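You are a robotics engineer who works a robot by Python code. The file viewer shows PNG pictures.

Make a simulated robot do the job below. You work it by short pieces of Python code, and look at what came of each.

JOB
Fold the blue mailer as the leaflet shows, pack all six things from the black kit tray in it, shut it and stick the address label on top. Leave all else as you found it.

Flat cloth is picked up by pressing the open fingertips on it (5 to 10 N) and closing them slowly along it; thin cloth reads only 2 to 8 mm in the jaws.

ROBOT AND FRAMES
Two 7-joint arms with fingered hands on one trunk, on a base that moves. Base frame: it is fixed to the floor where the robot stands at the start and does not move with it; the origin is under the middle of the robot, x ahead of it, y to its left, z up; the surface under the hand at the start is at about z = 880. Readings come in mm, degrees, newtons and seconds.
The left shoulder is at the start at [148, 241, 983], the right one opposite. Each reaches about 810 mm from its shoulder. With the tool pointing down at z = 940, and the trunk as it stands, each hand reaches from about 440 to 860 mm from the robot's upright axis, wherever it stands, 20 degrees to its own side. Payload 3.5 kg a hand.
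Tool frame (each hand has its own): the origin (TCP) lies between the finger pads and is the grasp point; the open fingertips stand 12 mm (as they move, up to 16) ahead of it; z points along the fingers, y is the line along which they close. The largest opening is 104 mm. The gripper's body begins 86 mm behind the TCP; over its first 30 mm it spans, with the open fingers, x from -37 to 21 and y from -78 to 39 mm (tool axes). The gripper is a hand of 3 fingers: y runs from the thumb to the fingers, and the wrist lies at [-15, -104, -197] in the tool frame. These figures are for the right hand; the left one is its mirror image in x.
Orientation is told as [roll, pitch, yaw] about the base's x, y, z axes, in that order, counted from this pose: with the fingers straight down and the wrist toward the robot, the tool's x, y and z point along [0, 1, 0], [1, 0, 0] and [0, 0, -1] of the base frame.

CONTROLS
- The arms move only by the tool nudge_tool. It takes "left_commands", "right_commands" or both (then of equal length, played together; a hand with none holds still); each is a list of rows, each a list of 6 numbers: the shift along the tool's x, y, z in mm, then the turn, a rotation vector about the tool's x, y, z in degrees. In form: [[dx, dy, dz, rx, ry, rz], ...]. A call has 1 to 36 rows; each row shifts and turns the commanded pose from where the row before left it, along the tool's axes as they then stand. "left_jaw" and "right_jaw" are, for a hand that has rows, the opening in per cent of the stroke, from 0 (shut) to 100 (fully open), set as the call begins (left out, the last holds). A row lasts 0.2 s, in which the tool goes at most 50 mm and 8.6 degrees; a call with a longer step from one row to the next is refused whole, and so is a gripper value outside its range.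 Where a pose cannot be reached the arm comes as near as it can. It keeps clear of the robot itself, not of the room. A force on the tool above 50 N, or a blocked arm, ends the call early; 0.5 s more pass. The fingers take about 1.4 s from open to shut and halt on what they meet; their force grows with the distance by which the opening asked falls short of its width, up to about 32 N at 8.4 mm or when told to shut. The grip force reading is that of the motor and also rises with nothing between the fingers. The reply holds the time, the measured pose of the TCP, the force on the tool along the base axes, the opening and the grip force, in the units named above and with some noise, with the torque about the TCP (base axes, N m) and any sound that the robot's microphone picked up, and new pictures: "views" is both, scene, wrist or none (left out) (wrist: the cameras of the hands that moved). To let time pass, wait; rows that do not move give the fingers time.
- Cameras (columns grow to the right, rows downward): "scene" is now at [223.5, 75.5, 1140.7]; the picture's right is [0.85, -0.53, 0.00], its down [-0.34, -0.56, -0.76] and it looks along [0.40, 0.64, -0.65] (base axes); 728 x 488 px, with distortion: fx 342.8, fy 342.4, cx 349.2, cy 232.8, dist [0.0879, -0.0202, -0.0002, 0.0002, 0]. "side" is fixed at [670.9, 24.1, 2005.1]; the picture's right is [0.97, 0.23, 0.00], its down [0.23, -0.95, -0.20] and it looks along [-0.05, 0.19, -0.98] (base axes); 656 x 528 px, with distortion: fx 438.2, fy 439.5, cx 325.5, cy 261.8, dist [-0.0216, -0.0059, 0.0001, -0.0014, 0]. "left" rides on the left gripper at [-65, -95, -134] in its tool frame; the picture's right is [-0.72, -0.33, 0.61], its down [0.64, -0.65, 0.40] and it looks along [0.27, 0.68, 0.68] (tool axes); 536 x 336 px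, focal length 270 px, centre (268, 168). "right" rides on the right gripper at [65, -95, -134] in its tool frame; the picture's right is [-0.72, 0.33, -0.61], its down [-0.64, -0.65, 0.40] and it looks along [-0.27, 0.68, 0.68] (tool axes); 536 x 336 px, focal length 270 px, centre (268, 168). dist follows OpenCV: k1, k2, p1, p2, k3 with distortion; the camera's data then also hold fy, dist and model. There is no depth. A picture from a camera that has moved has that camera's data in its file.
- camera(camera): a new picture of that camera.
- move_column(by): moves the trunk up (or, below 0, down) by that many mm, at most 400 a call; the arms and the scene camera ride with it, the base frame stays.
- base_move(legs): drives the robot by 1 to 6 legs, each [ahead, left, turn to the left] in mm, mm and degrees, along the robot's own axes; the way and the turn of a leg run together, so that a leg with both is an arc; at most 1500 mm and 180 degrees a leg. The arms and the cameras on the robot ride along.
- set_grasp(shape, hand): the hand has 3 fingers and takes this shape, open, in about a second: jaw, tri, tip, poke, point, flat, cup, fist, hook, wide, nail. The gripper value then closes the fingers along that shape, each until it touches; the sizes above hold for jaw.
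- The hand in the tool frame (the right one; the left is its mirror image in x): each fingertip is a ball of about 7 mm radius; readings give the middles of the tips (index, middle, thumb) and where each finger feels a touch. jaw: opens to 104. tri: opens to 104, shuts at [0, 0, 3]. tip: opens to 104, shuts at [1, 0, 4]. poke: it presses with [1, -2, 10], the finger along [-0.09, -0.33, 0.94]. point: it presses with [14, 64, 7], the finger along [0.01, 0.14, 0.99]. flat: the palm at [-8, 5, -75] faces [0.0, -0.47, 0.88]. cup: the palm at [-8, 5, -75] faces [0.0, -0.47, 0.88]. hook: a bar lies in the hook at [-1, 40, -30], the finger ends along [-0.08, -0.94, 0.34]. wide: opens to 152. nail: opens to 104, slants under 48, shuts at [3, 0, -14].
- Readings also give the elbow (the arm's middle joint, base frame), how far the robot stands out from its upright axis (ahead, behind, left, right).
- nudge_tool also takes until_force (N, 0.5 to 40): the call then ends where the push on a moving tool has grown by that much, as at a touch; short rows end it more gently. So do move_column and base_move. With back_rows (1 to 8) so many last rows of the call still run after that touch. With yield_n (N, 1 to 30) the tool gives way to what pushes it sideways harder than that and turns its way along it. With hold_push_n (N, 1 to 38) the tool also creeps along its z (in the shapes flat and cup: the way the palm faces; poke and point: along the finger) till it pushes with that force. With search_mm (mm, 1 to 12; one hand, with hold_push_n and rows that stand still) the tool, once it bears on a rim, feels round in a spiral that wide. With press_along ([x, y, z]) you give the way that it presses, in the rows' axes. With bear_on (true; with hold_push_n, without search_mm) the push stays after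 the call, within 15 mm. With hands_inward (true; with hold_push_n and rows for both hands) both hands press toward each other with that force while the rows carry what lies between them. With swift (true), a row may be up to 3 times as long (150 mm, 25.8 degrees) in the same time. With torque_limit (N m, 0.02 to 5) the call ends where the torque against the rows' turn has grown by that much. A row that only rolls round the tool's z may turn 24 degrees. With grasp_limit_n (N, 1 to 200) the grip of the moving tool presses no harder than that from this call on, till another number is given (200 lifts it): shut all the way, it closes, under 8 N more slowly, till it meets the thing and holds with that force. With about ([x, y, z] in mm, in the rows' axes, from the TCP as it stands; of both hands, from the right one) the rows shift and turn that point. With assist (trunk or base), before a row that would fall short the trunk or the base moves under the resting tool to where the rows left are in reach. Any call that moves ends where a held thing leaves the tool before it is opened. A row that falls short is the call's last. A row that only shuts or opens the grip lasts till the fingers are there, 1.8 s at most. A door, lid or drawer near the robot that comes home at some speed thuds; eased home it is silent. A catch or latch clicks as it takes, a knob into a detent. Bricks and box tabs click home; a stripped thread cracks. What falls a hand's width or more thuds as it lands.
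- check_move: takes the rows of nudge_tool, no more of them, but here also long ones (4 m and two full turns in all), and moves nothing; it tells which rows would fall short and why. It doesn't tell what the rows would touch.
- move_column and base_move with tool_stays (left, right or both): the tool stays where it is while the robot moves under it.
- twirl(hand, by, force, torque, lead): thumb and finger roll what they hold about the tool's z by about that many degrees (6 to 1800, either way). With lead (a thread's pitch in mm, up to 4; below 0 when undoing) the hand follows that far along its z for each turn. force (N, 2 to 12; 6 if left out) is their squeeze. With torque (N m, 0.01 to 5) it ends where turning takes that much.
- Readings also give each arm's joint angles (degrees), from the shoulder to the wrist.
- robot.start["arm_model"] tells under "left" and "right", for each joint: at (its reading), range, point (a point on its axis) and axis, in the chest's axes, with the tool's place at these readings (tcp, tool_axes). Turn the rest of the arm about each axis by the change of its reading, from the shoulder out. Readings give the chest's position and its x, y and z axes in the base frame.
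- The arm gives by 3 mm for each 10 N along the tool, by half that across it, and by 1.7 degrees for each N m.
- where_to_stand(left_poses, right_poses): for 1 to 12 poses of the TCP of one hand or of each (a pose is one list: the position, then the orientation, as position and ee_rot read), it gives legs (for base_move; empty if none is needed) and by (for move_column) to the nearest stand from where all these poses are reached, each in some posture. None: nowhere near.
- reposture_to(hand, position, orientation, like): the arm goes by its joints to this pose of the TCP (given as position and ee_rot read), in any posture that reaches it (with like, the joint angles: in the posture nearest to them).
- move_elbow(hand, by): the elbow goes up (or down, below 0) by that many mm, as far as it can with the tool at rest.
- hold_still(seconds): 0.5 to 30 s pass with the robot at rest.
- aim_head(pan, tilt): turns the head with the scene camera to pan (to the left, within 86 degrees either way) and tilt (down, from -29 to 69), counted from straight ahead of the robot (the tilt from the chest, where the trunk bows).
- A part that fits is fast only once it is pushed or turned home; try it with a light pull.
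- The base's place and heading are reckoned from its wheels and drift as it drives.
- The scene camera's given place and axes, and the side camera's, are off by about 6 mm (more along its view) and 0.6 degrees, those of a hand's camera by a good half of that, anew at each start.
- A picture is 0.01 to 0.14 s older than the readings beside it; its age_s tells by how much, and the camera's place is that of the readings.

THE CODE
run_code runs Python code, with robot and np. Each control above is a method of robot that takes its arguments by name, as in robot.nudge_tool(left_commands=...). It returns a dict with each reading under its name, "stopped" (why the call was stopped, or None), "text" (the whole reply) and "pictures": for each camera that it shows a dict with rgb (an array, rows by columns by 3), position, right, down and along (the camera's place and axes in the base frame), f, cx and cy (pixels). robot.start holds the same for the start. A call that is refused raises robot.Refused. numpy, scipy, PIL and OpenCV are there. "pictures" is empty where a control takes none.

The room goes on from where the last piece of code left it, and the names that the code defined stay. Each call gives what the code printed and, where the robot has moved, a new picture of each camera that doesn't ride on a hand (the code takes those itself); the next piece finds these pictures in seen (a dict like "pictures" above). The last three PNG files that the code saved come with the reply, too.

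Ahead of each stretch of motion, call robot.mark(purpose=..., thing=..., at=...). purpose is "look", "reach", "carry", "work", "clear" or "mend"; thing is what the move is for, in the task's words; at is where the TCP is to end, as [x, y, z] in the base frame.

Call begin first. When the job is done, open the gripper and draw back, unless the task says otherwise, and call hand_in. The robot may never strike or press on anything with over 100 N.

Request:
begin()

```text
The code runs in /workdir/runs/start0.
time: 0.0
left_position: [320.5, 469.2, 1047.2]
left_ee_rot: [0.0, 0.0, 0.0]
left_contact_force: [0.4, 1.0, -0.2]
left_moment: [0.01, 0.04, 0.03]
left_gripper_width: 103.6
left_grasp_force: 0.1
left_shape: jaw
left_fingertips: [[-5.4, 58.2, 3.0], [11.5, 59.2, 4.0], [0.6, -58.7, 1.8]]
left_joint angles: [-57.0, 78.0, 145.2, 114.4, 108.6, -115.2, 19.1]
left_elbow: [96.9, 541.2, 995.7]
right_position: [403.2, 64.3, 1157.4]
right_ee_rot: [0.1, 0.0, 0.0]
right_contact_force: [-0.4, 0.6, -0.4]
right_moment: [-0.01, -0.02, -0.04]
right_gripper_width: 103.8
right_grasp_force: 0.1
right_shape: jaw
right_fingertips: [[5.2, 58.1, 2.8], [-10.3, 58.9, 3.8], [-0.6, -58.0, 1.4]]
right_joint angles: [162.0, -3.5, -66.3, 75.1, -81.4, 115.2, -96.6]
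right_elbow: [329.8, -193.1, 1221.4]
trunk travel left (down, up): [-84.0, 670.0]
robot x, y, heading: [1.0, 2.7, 0.1]
stands out: [480.0, 240.0, 603.0, 299.0]
chest position: [129.0, -1.5, 990.0]
chest axes: [[0.933, 0.0, -0.36], [0.0, 1.0, 0.0], [0.36, 0.0, 0.933]]
head pan, tilt: [58.2, 40.9]
at 0 s; pictures: scene, side
```

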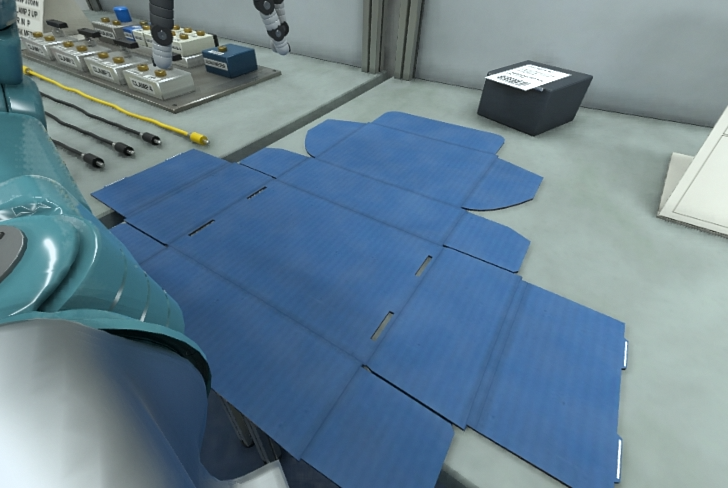

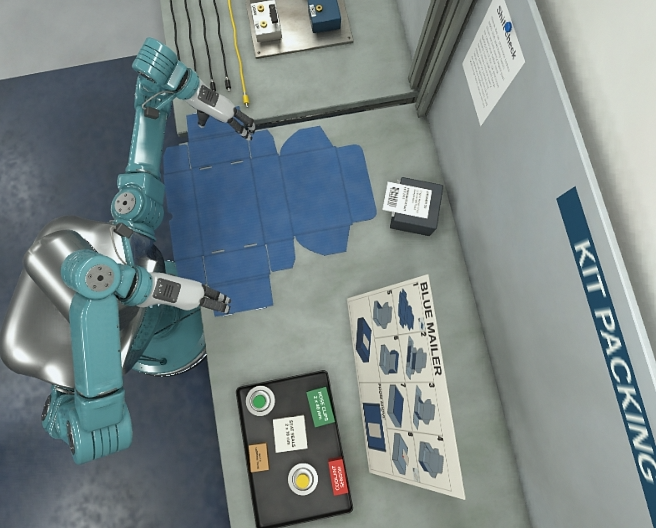

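```python
import numpy as np, cv2
from PIL import Image
print(robot.start.keys())
P=robot.start['pictures']
for k,v in P.items():
    print(k,{a:(b if a!='rgb' else b.shape) for a,b in v.items()})
print(robot.start['arm_model'])
def save(img,name,box=None,s=1,rot=0):
    im=Image.fromarray(img)
    if box: im=im.crop(box)
    if s!=1: im=im.resize((int(im.width*s),int(im.height*s)),Image.LANCZOS)
    if rot: im=im.rotate(rot,expand=True)
    im.save(name)
save(P['side']['rgb'],'leaf.png',(330,260,480,510),5,90)
save(P['side']['rgb'],'blank.png',(150,90,460,330),4)
save(P['side']['rgb'],'tray.png',(220,360,370,528),6)
```

```text
dict_keys(['stopped', 'text', 'time', 'left_position', 'left_ee_rot', 'left_contact_force', 'left_moment', 'left_gripper_width', 'left_grasp_force', 'left_shape', 'left_fingertips', 'left_joint angles', 'left_elbow', 'right_position', 'right_ee_rot', 'right_contact_force', 'right_moment', 'right_gripper_width', 'right_grasp_force', 'right_shape', 'right_fingertips', 'right_joint angles', 'right_elbow', 'trunk travel left (down, up)', 'robot x, y, heading', 'stands out', 'chest position', 'chest axes', 'head pan, tilt', 'pictures', 'arm_model'])
scene {'position': array([ 223.5,   75.5, 1140.7]), 'right': array([ 0.85  , -0.5268,  0.    ]), 'down': array([-0.345 , -0.5566, -0.7558]), 'along': array([ 0.3982,  0.6424, -0.6548]), 'f': 342.8, 'cx': 349.2, 'cy': 232.8, 'fy': 342.4, 'dist': array([ 0.0879, -0.0202, -0.0002,  0.0002,  0.    ]), 'model': 'radial', 'age_s': 0.102, 'rgb': (488, 728, 3)}
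right {'position': array([ 309.2,  128.5, 1290.2]), 'right': array([ 0.326 , -0.7191,  0.6136]), 'down': array([-0.6531, -0.6406, -0.4038]), 'along': array([ 0.6835, -0.2691, -0.6785]), 'f': 270.5, 'cx': 268.0, 'cy': 168.0, 'age_s': 0.113, 'rgb': (336, 536, 3)}
left {'position': array([ 222.5,  401.5, 1181.8]), 'right': array([-0.3275, -0.7191, -0.613 ]), 'down': array([-0.6519,  0.6415, -0.4043]), 'along': array([ 0.684 ,  0.2672, -0.6789]), 'f': 270.5, 'cx': 268.0, 'cy': 168.0, 'age_s': 0.122, 'rgb': (336, 536, 3)}
side {'position': array([ 670.9,   24.1, 2005.1]), 'right': array([0.9724, 0.2333, 0.    ]), 'down': array([ 0.2288, -0.9537, -0.1951]), 'along': array([-0.0455,  0.1897, -0.9808]), 'f': 438.2, 'cx': 325.5, 'cy': 261.8, 'fy': 439.5, 'dist': array([-0.0216, -0.0059,  0.0001, -0.0014,  0.    ]), 'model': 'radial', 'age_s': 0.111, 'rgb': (528, 656, 3)}
{'left': {'at': [-56.99, 78.01, 145.21, 114.44, 108.65, -115.17, 19.11], 'range': [[-66.0, 170.0], [-23.0, 147.0], [-147.0, 147.0], [2.0, 144.0], [-164.0, 164.0], [-115.0, 115.0], [-172.0, 172.0]], 'point': [[20.0, 173.5, 0.0], [20.0, 240.5, 0.0], [4.2, 329.0, -10.2], [-32.0, 538.9, -5.6], [-28.2, 539.5, 87.9], [-10.9, 483.3, 267.9], [35.8, 483.4, 238.8]], 'axis': [[0.0, -1.0, 0.0], [0.5447, 0.0, -0.8386], [0.1742, -0.9782, 0.1132], [0.9845, 0.1706, -0.041], [-0.091, 0.2968, -0.9506], [-0.1727, -0.9448, -0.2784], [-0.849, -0.0006, 0.5284]], 'slides': [False, False, False, False, False, False, False], 'tcp': [157.5, 468.4, 121.4], 'tool_axes': [[-0.0003, 1.0, 0.0006], [0.933, 0.0001, 0.36], [0.36, 0.0006, -0.933]]}, 'right': {'at': [161.96, -3.5, -66.32, 75.12, -81.43, 115.16, -96.57], 'range': [[-66.0, 170.0], [-23.0, 147.0], [-147.0, 147.0], [2.0, 144.0], [-164.0, 164.0], [-115.0, 115.0], [-172.0, 172.0]], 'point':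 [[20.0, -173.5, 0.0], [20.0, -240.5, 0.0], [48.0, -235.0, 85.9], [101.7, -195.9, 288.3], [86.0, -120.8, 342.0], [27.9, 49.4, 401.1], [74.6, 49.4, 372.1]], 'axis': [[0.0, -1.0, 0.0], [0.9509, 0.0, -0.3096], [0.309, 0.061, 0.9491], [-0.8632, -0.401, 0.3068], [-0.3065, 0.8991, 0.3126], [-0.5253, 0.114, -0.8432], [0.8488, 0.0003, -0.5288]], 'slides': [False, False, False, False, False, False, False], 'tcp': [196.3, 64.6, 254.6], 'tool_axes': [[-0.0004, 1.0, -0.0002], [0.9331, 0.0005, 0.3596], [0.3596, 0.0, -0.9331]]}}
at 0 s; pictures: leaf.png, blank.png, tray.png
```

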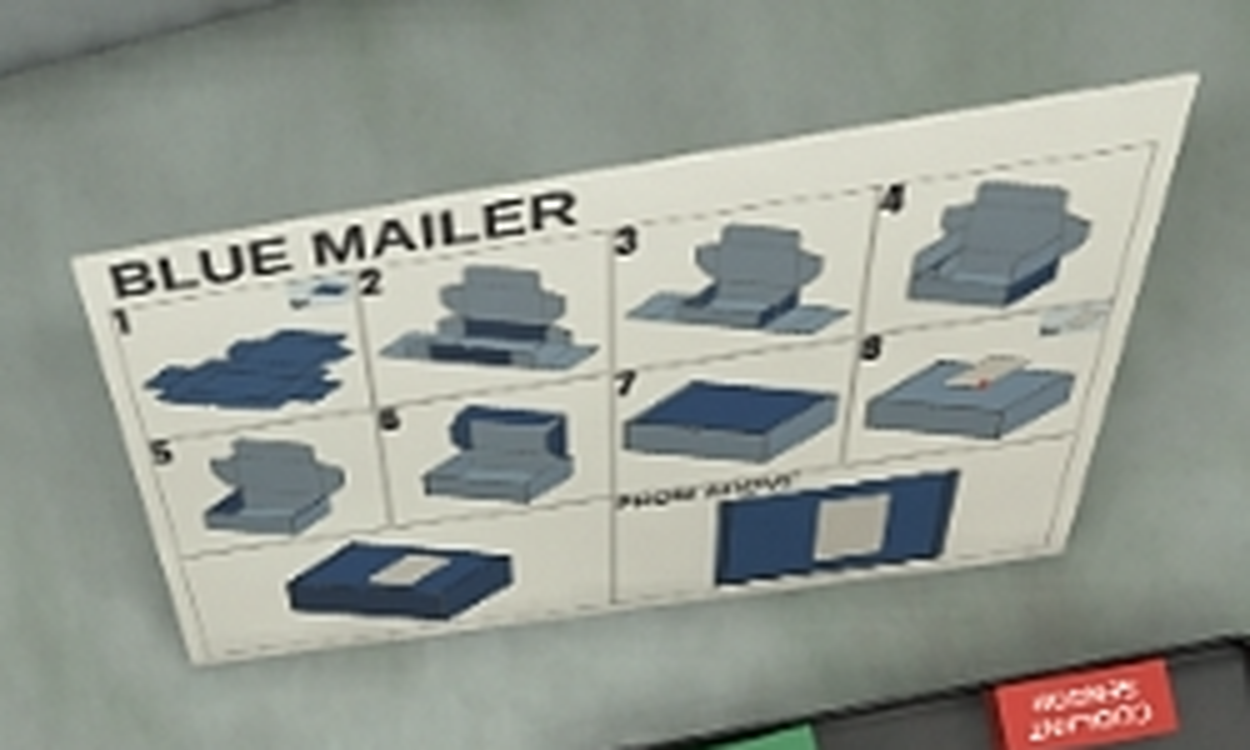

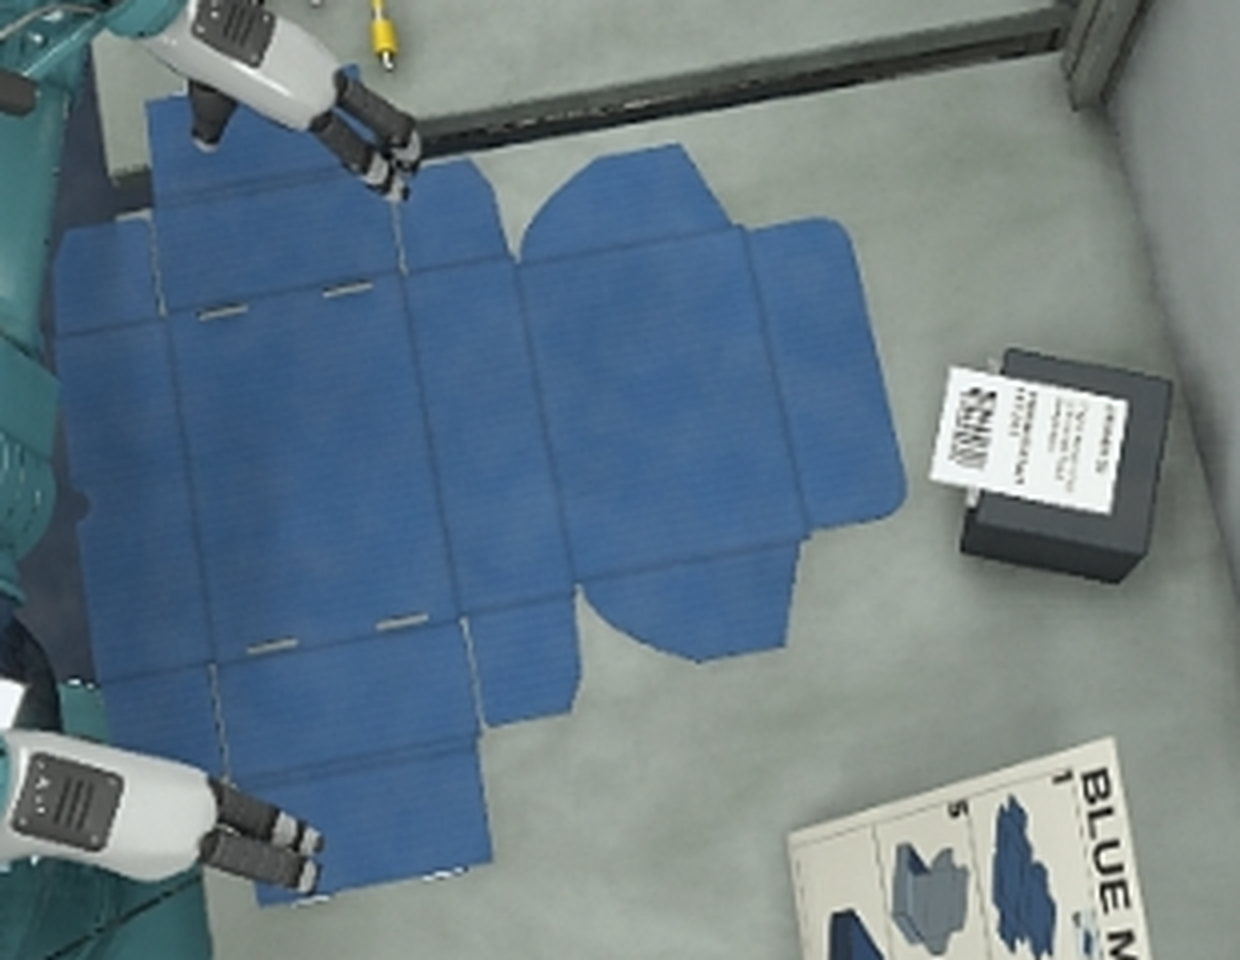

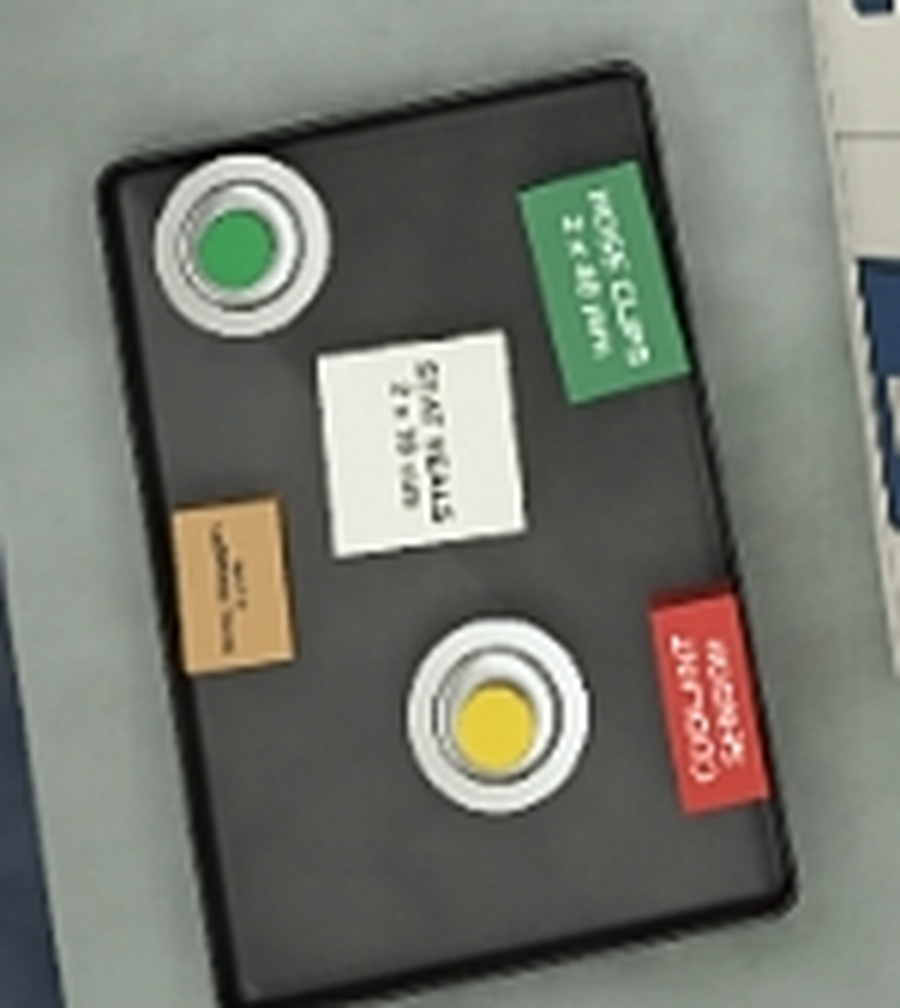

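```python
save(P['right']['rgb'],'r.png',None,2)
save(P['left']['rgb'],'l.png',None,2)
def cam_ray(c,uv):
    uv=np.array(uv,float).reshape(-1,1,2)
    K=np.array([[c['f'],0,c['cx']],[0,c.get('fy',c['f']),c['cy']],[0,0,1]])
    d=np.array(c.get('dist',np.zeros(5)),float)
    n=cv2.undistortPoints(uv,K,d).reshape(-1,2)
    R=np.stack([c['right'],c['down'],c['along']],1)
    return (R@np.c_[n,np.ones(len(n))].T).T
def on_z(c,uv,z=880):
    r=cam_ray(c,uv); p=np.array(c['position'])
    return p+r*((z-p[2])/r[:,2])[:,None]
def proj(c,X):
    X=np.array(X,float).reshape(-1,3)
    R=np.stack([c['right'],c['down'],c['along']],1)
    Y=(X-np.array(c['position']))@R
    K=np.array([[c['f'],0,c['cx']],[0,c.get('fy',c['f']),c['cy']],[0,0,1]])
    d=np.array(c.get('dist',np.zeros(5)),float)
    return cv2.projectPoints(Y,np.zeros(3),np.zeros(3),K,d)[0].reshape(-1,2)
print(on_z(P['side'],[(348,298),(370,473),(290,440)]))
robot.mark(purpose='look',thing='leaflet',at=[403,64,1157])
r=robot.aim_head(pan=-25,tilt=8)
print(r['text'])
save(r['pictures']['scene']['rgb'],'s.png',None,2)
```

```text
[[ 697.2084172   163.043321    880.        ]
 [ 843.309446   -234.74675779  880.        ]
 [ 637.7617922  -206.4778944   880.        ]]
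time: 2.0
left_position: [320.5, 469.2, 1047.2]
left_ee_rot: [0.0, 0.0, 0.0]
left_contact_force: [-0.5, -0.4, 0.6]
left_moment: [0.01, 0.0, 0.03]
left_gripper_width: 103.6
left_grasp_force: 0.1
left_shape: jaw
left_fingertips: [[-5.4, 58.2, 3.0], [11.5, 59.2, 4.0], [0.6, -58.7, 1.8]]
left_joint angles: [-57.0, 78.0, 145.2, 114.4, 108.6, -115.2, 19.1]
left_elbow: [96.9, 541.2, 995.7]
right_position: [403.2, 64.3, 1157.4]
right_ee_rot: [0.1, 0.0, 0.0]
right_contact_force: [-0.2, 0.2, -0.2]
right_moment: [-0.02, -0.04, 0.0]
right_gripper_width: 103.8
right_grasp_force: 0.1
right_shape: jaw
right_fingertips: [[5.2, 58.1, 2.8], [-10.3, 58.9, 3.8], [-0.6, -58.0, 1.4]]
right_joint angles: [162.0, -3.5, -66.3, 75.1, -81.4, 115.2, -96.6]
right_elbow: [329.8, -193.1, 1221.4]
trunk travel left (down, up): [-84.0, 670.0]
robot x, y, heading: [1.0, 2.7, 0.1]
stands out: [480.0, 240.0, 603.0, 299.0]
chest position: [129.0, -1.5, 990.0]
chest axes: [[0.933, 0.0, -0.36], [0.0, 1.0, 0.0], [0.36, 0.0, 0.933]]
head pan, tilt: [-25.0, 8.0]
at 2 s; pictures: scene, side, r.png, l.png, s.png
```

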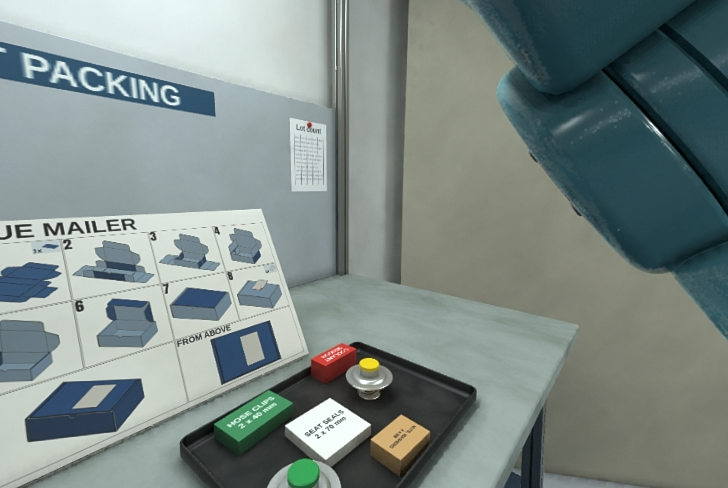

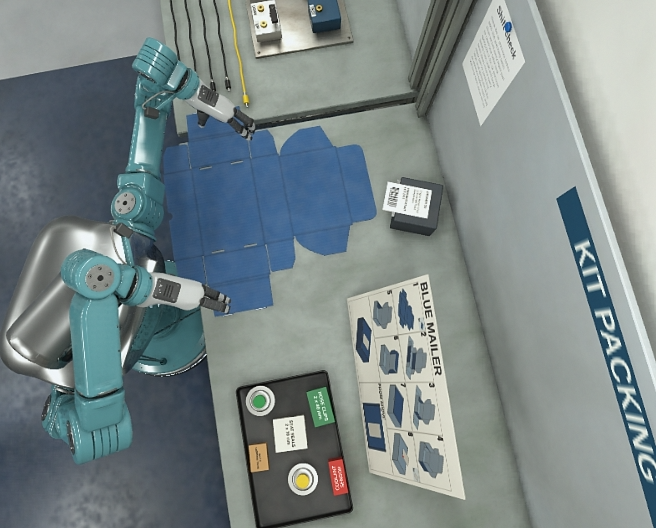

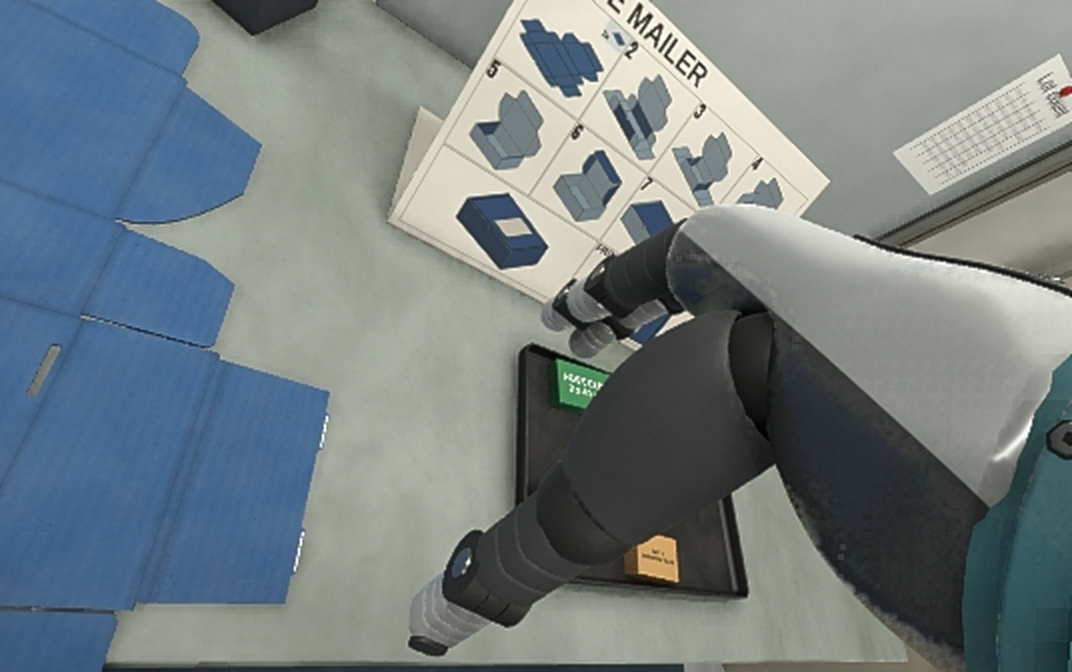

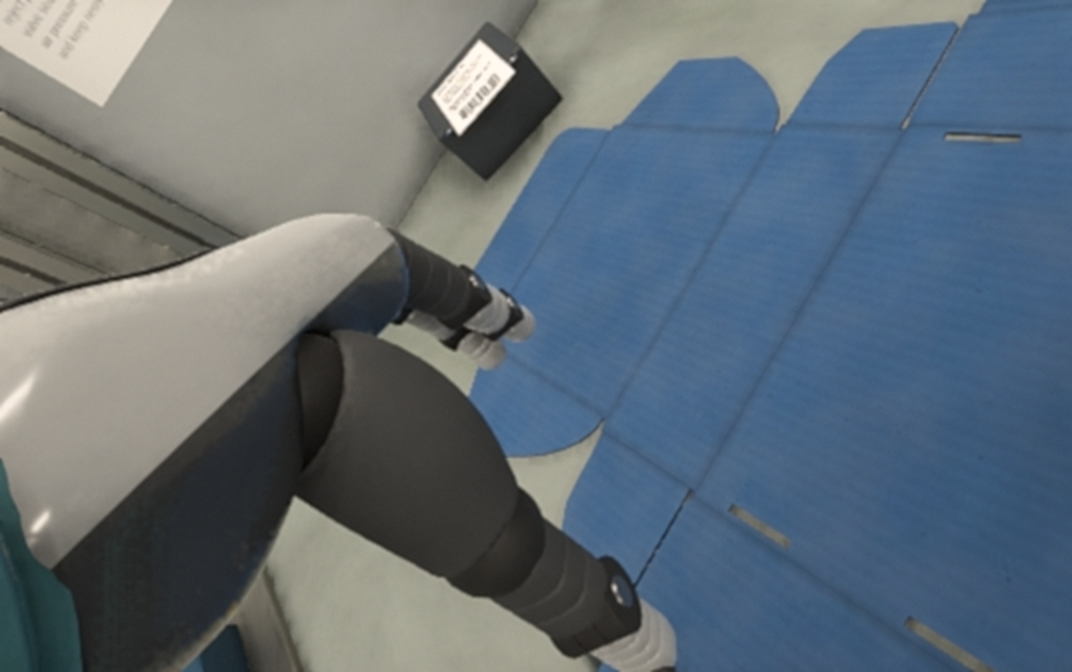

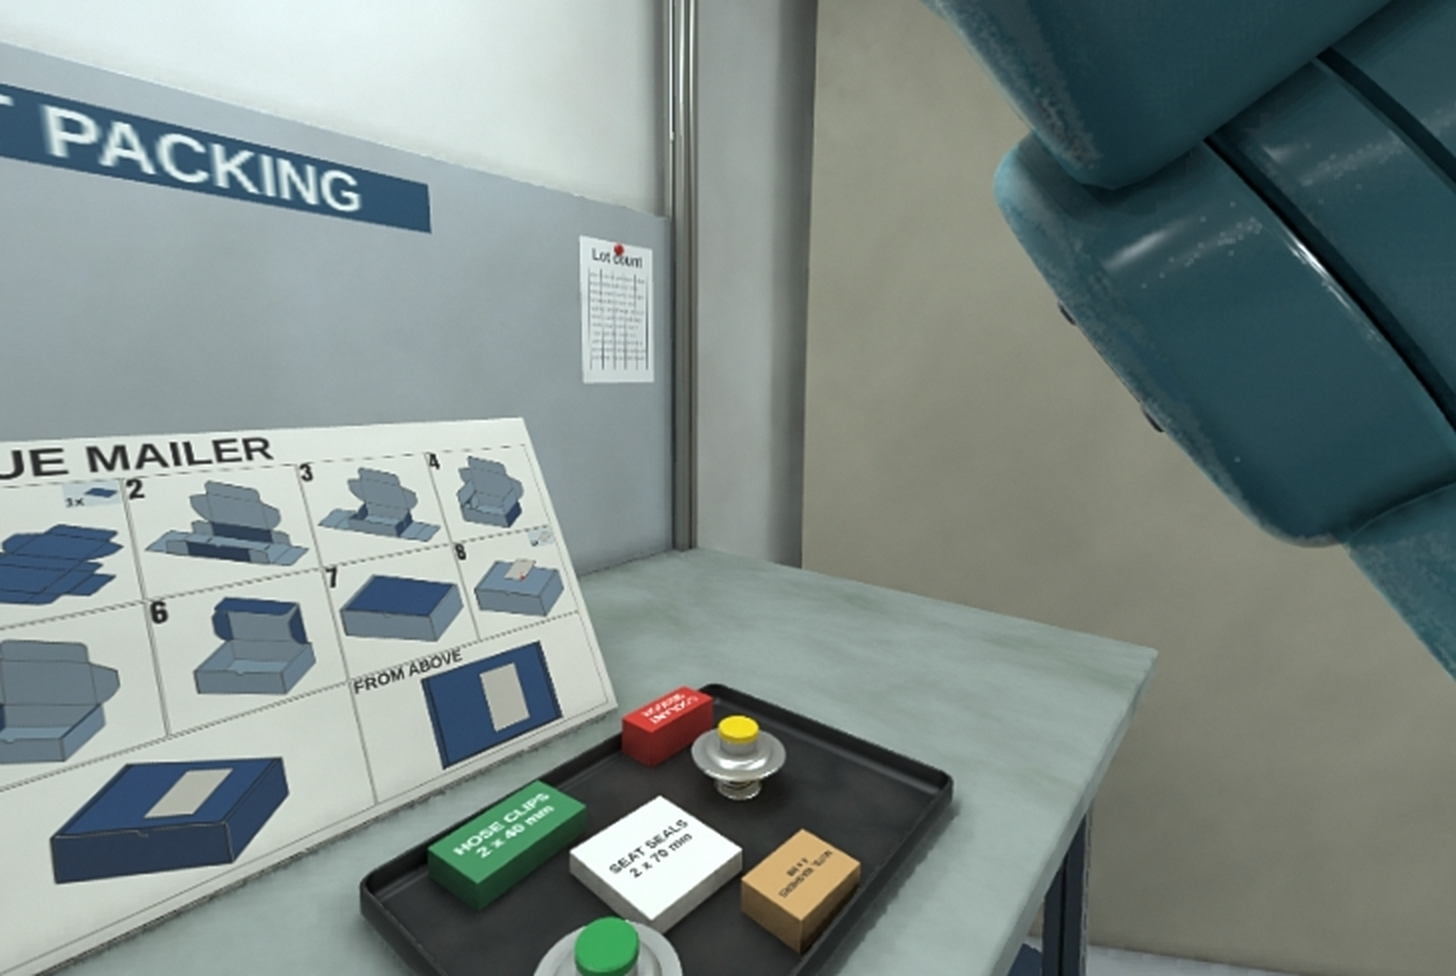

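```python
def avg(cam,n=6):
    ims=[]
    for i in range(n):
        r=robot.camera(camera=cam); c=r['pictures'][cam]; ims.append(c['rgb'].astype(float))
    c=dict(c); c['rgb']=np.clip(np.mean(ims,0)+.5,0,255).astype(np.uint8); return c
S1=avg('scene'); R0=avg('right'); D0=avg('side'); L0=avg('left')
save(S1['rgb'],'a.png',(0,220,320,450),5)
save(R0['rgb'],'b.png',(190,0,420,160),6,35)
```

```text
at 2 s; pictures: a.png, b.png
```

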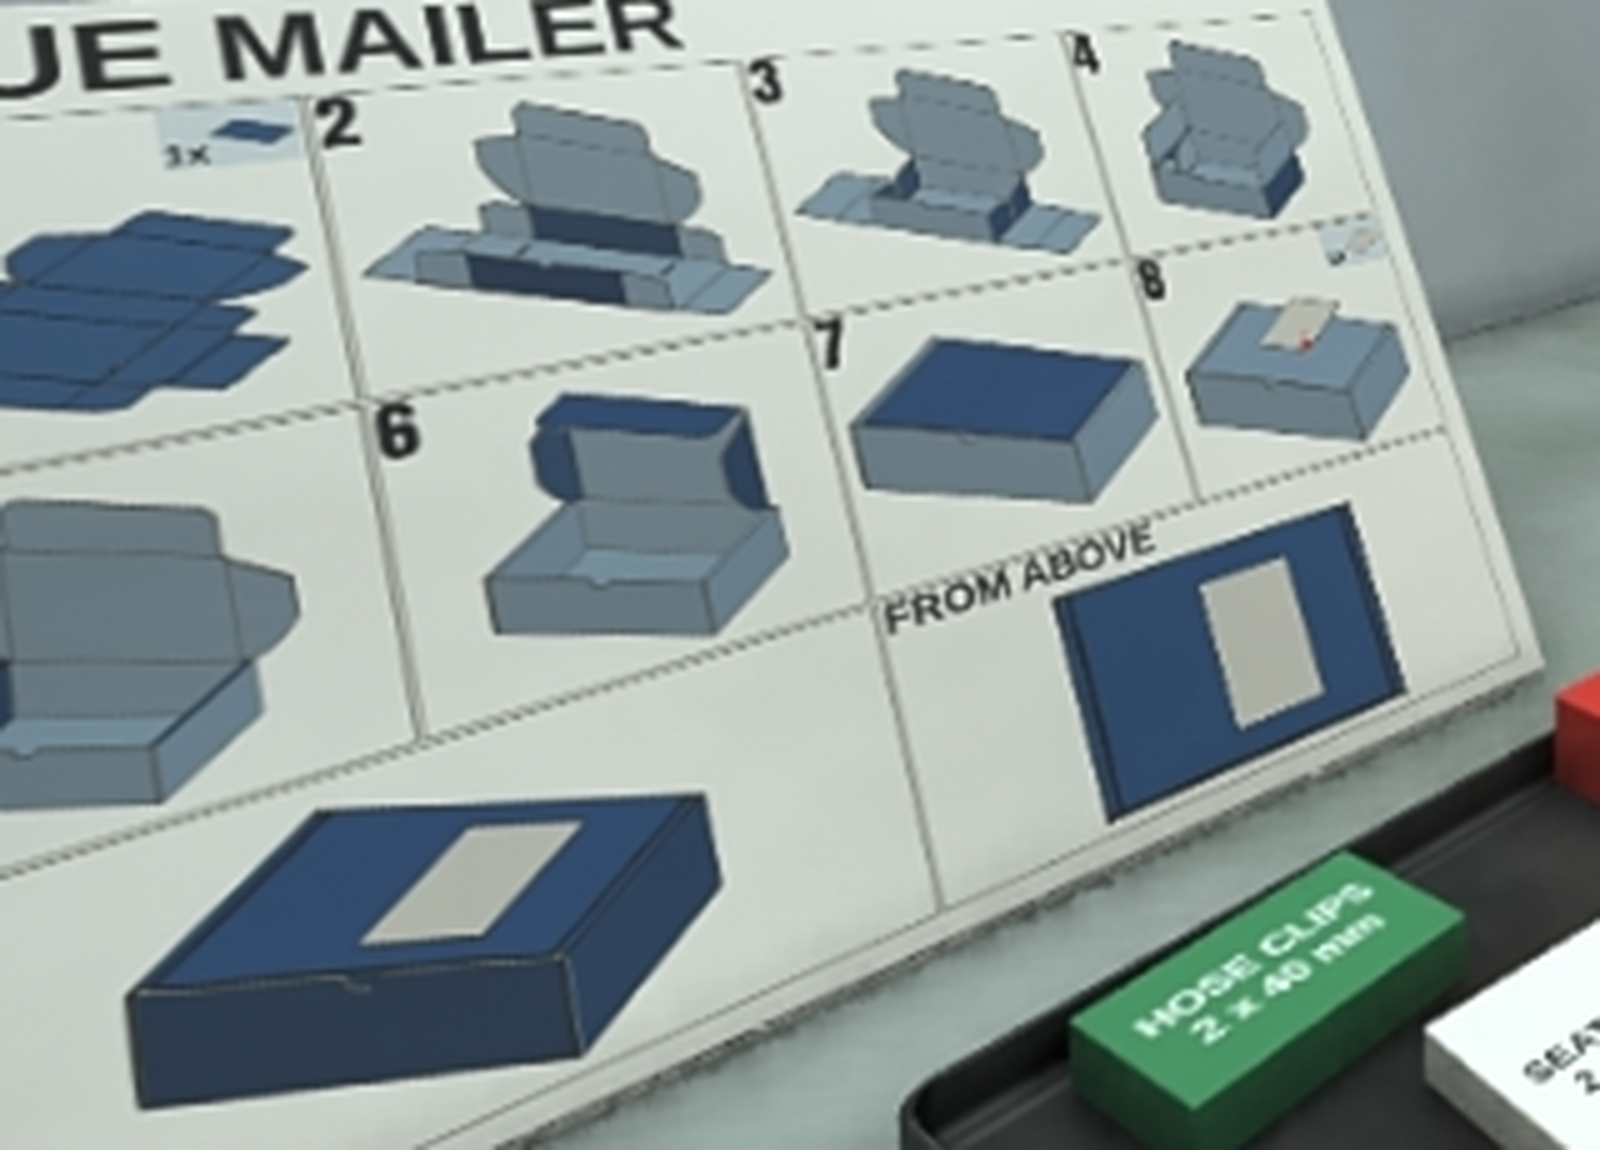

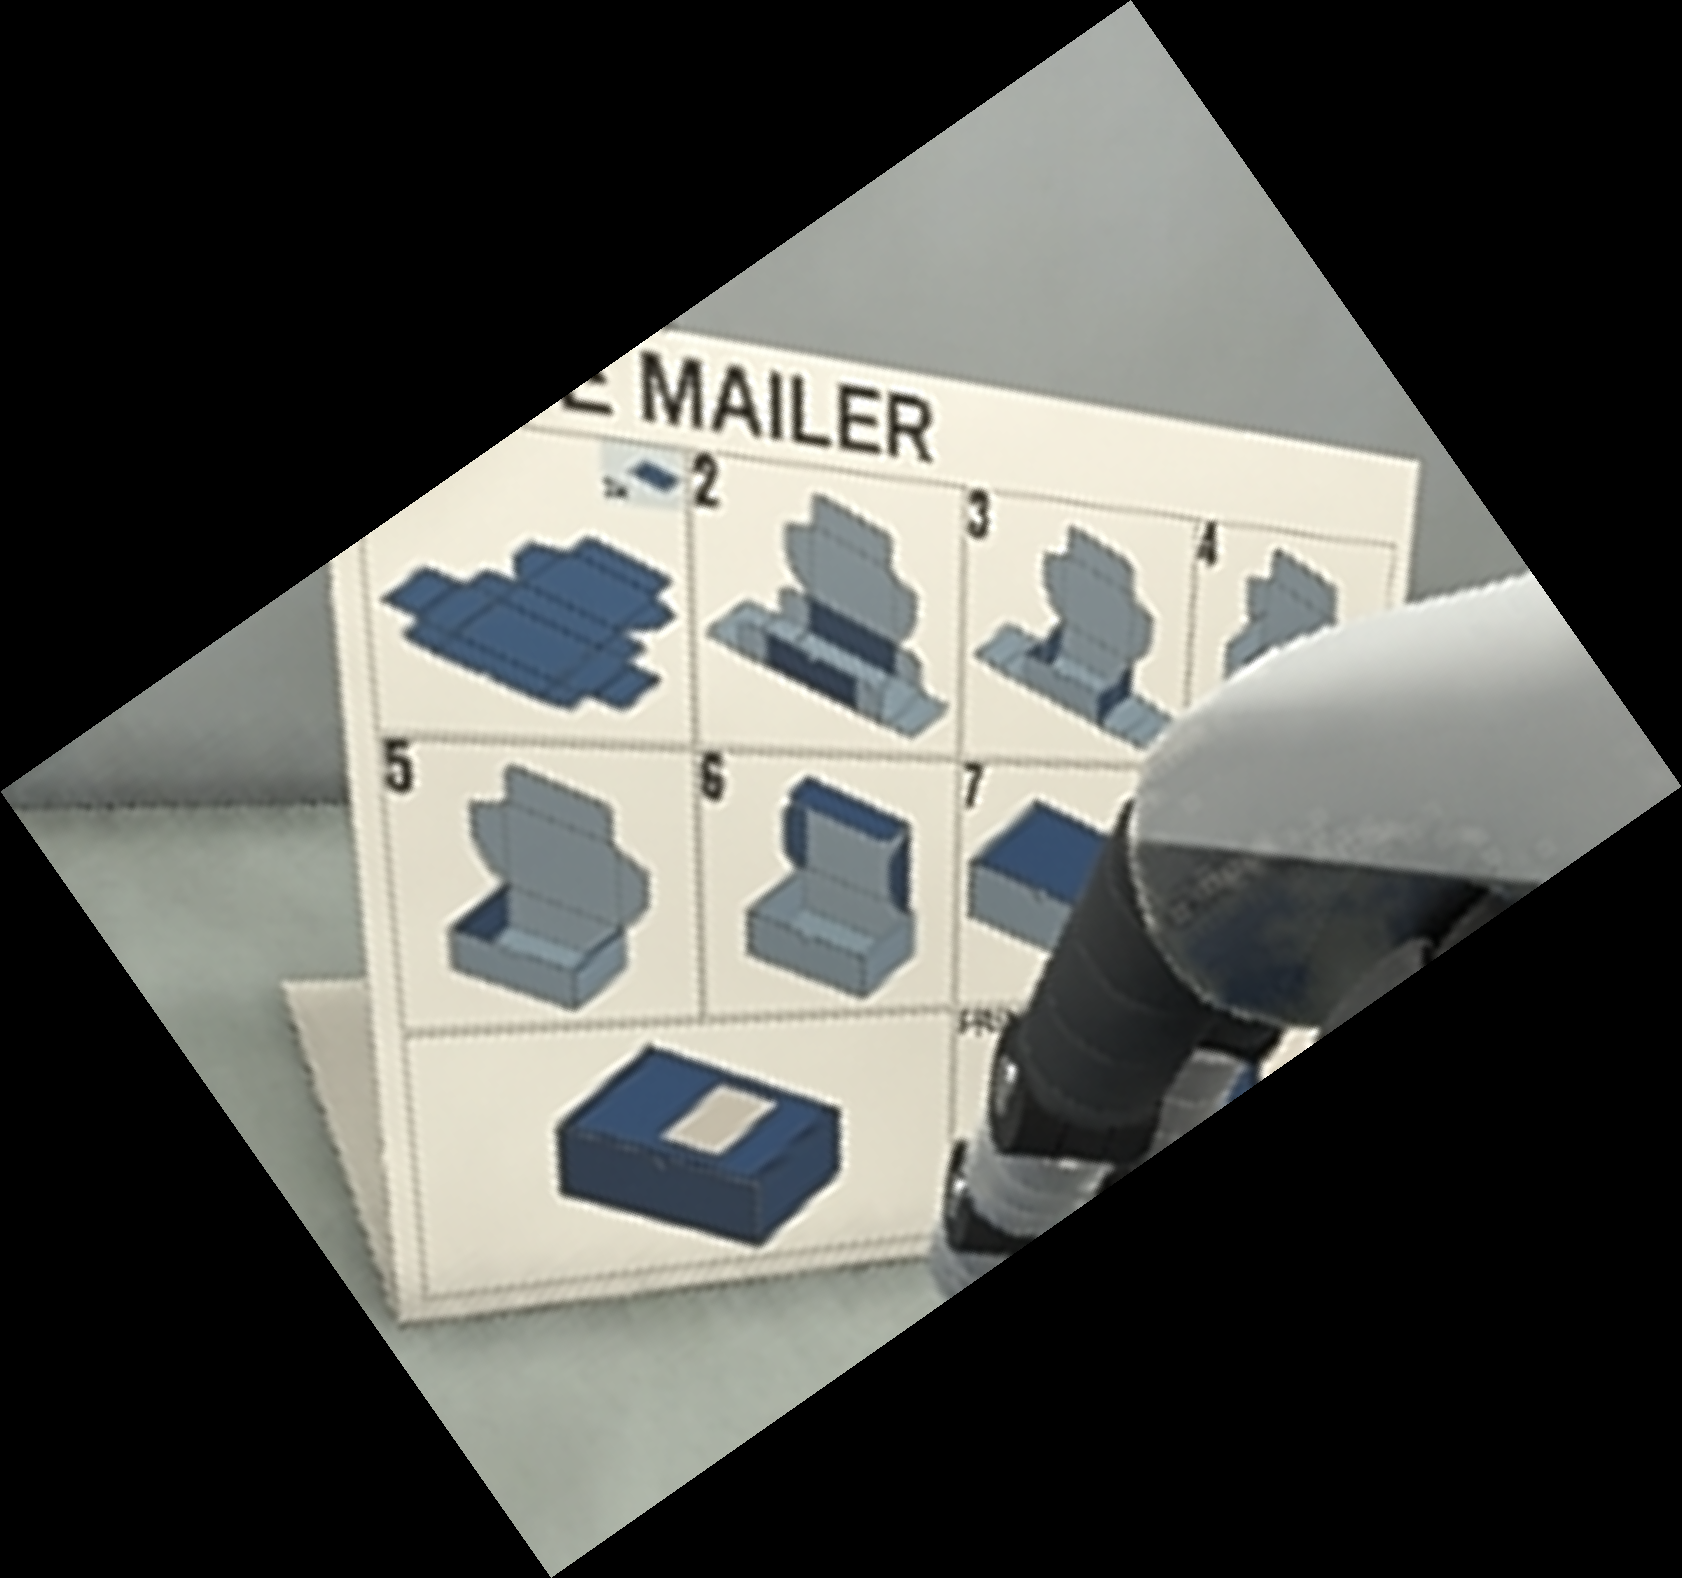

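```python
def ortho(c,x0,x1,y0,y1,z=883,s=2,grid=50,name=None,T=None):
    # picture: up = +x, left = +y
    xs=np.arange(x1,x0,-1/s); ys=np.arange(y1,y0,-1/s)
    X,Y=np.meshgrid(xs,ys,indexing='ij')
    pts=np.stack([X.ravel(),Y.ravel(),np.full(X.size,z)],1).astype(float)
    if T is not None: pts=T(pts)
    R=np.stack([c['right'],c['down'],c['along']],1)
    Yc=(pts-np.array(c['position']))@R
    a=Yc[:,0]/Yc[:,2]; b=Yc[:,1]/Yc[:,2]; r2=a*a+b*b
    d=np.array(c.get('dist',np.zeros(5)),float)
    k=1+d[0]*r2+d[1]*r2**2+d[4]*r2**3
    u=(a*k+2*d[2]*a*b+d[3]*(r2+2*a*a))*c['f']+c['cx']; v=(b*k+d[2]*(r2+2*b*b)+2*d[3]*a*b)*c.get('fy',c['f'])+c['cy']
    bad=(Yc[:,2]<=1)|(r2>3); u[bad]=-10; v[bad]=-10
    im=cv2.remap(c['rgb'],u.reshape(X.shape).astype(np.float32),v.reshape(X.shape).astype(np.float32),cv2.INTER_CUBIC)
    im=np.ascontiguousarray(im)
    if grid:
        ov=im.copy()
        for x in np.arange(np.ceil(x0/grid)*grid,x1,grid):
            i=int(round((x1-x)*s)); cv2.line(ov,(0,i),(im.shape[1],i),(255,255,0),1); cv2.putText(im,str(int(x)),(2,i-2),0,0.45,(255,0,0),1);cv2.putText(ov,str(int(x)),(2,i-2),0,0.45,(255,0,0),1)
        for y in np.arange(np.ceil(y0/grid)*grid,y1,grid):
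            j=int(round((y1-y)*s)); cv2.line(ov,(j,0),(j,im.shape[0]),(255,255,0),1); cv2.putText(im,str(int(y)),(j+2,12),0,0.45,(255,0,0),1);cv2.putText(ov,str(int(y)),(j+2,12),0,0.45,(255,0,0),1)
        im=cv2.addWeighted(im,.7,ov,.3,0)
    if name: Image.fromarray(im).save(name)
    return im
ortho(D0,150,1000,-50,750,name='o1.png',s=1.6)
ortho(P['scene'],150,1000,-50,750,name='o2.png',s=1.6)
ortho(L0,150,1000,-50,750,name='o3.png',s=1.6)
```

```text
at 2 s; pictures: o1.png, o2.png, o3.png
```

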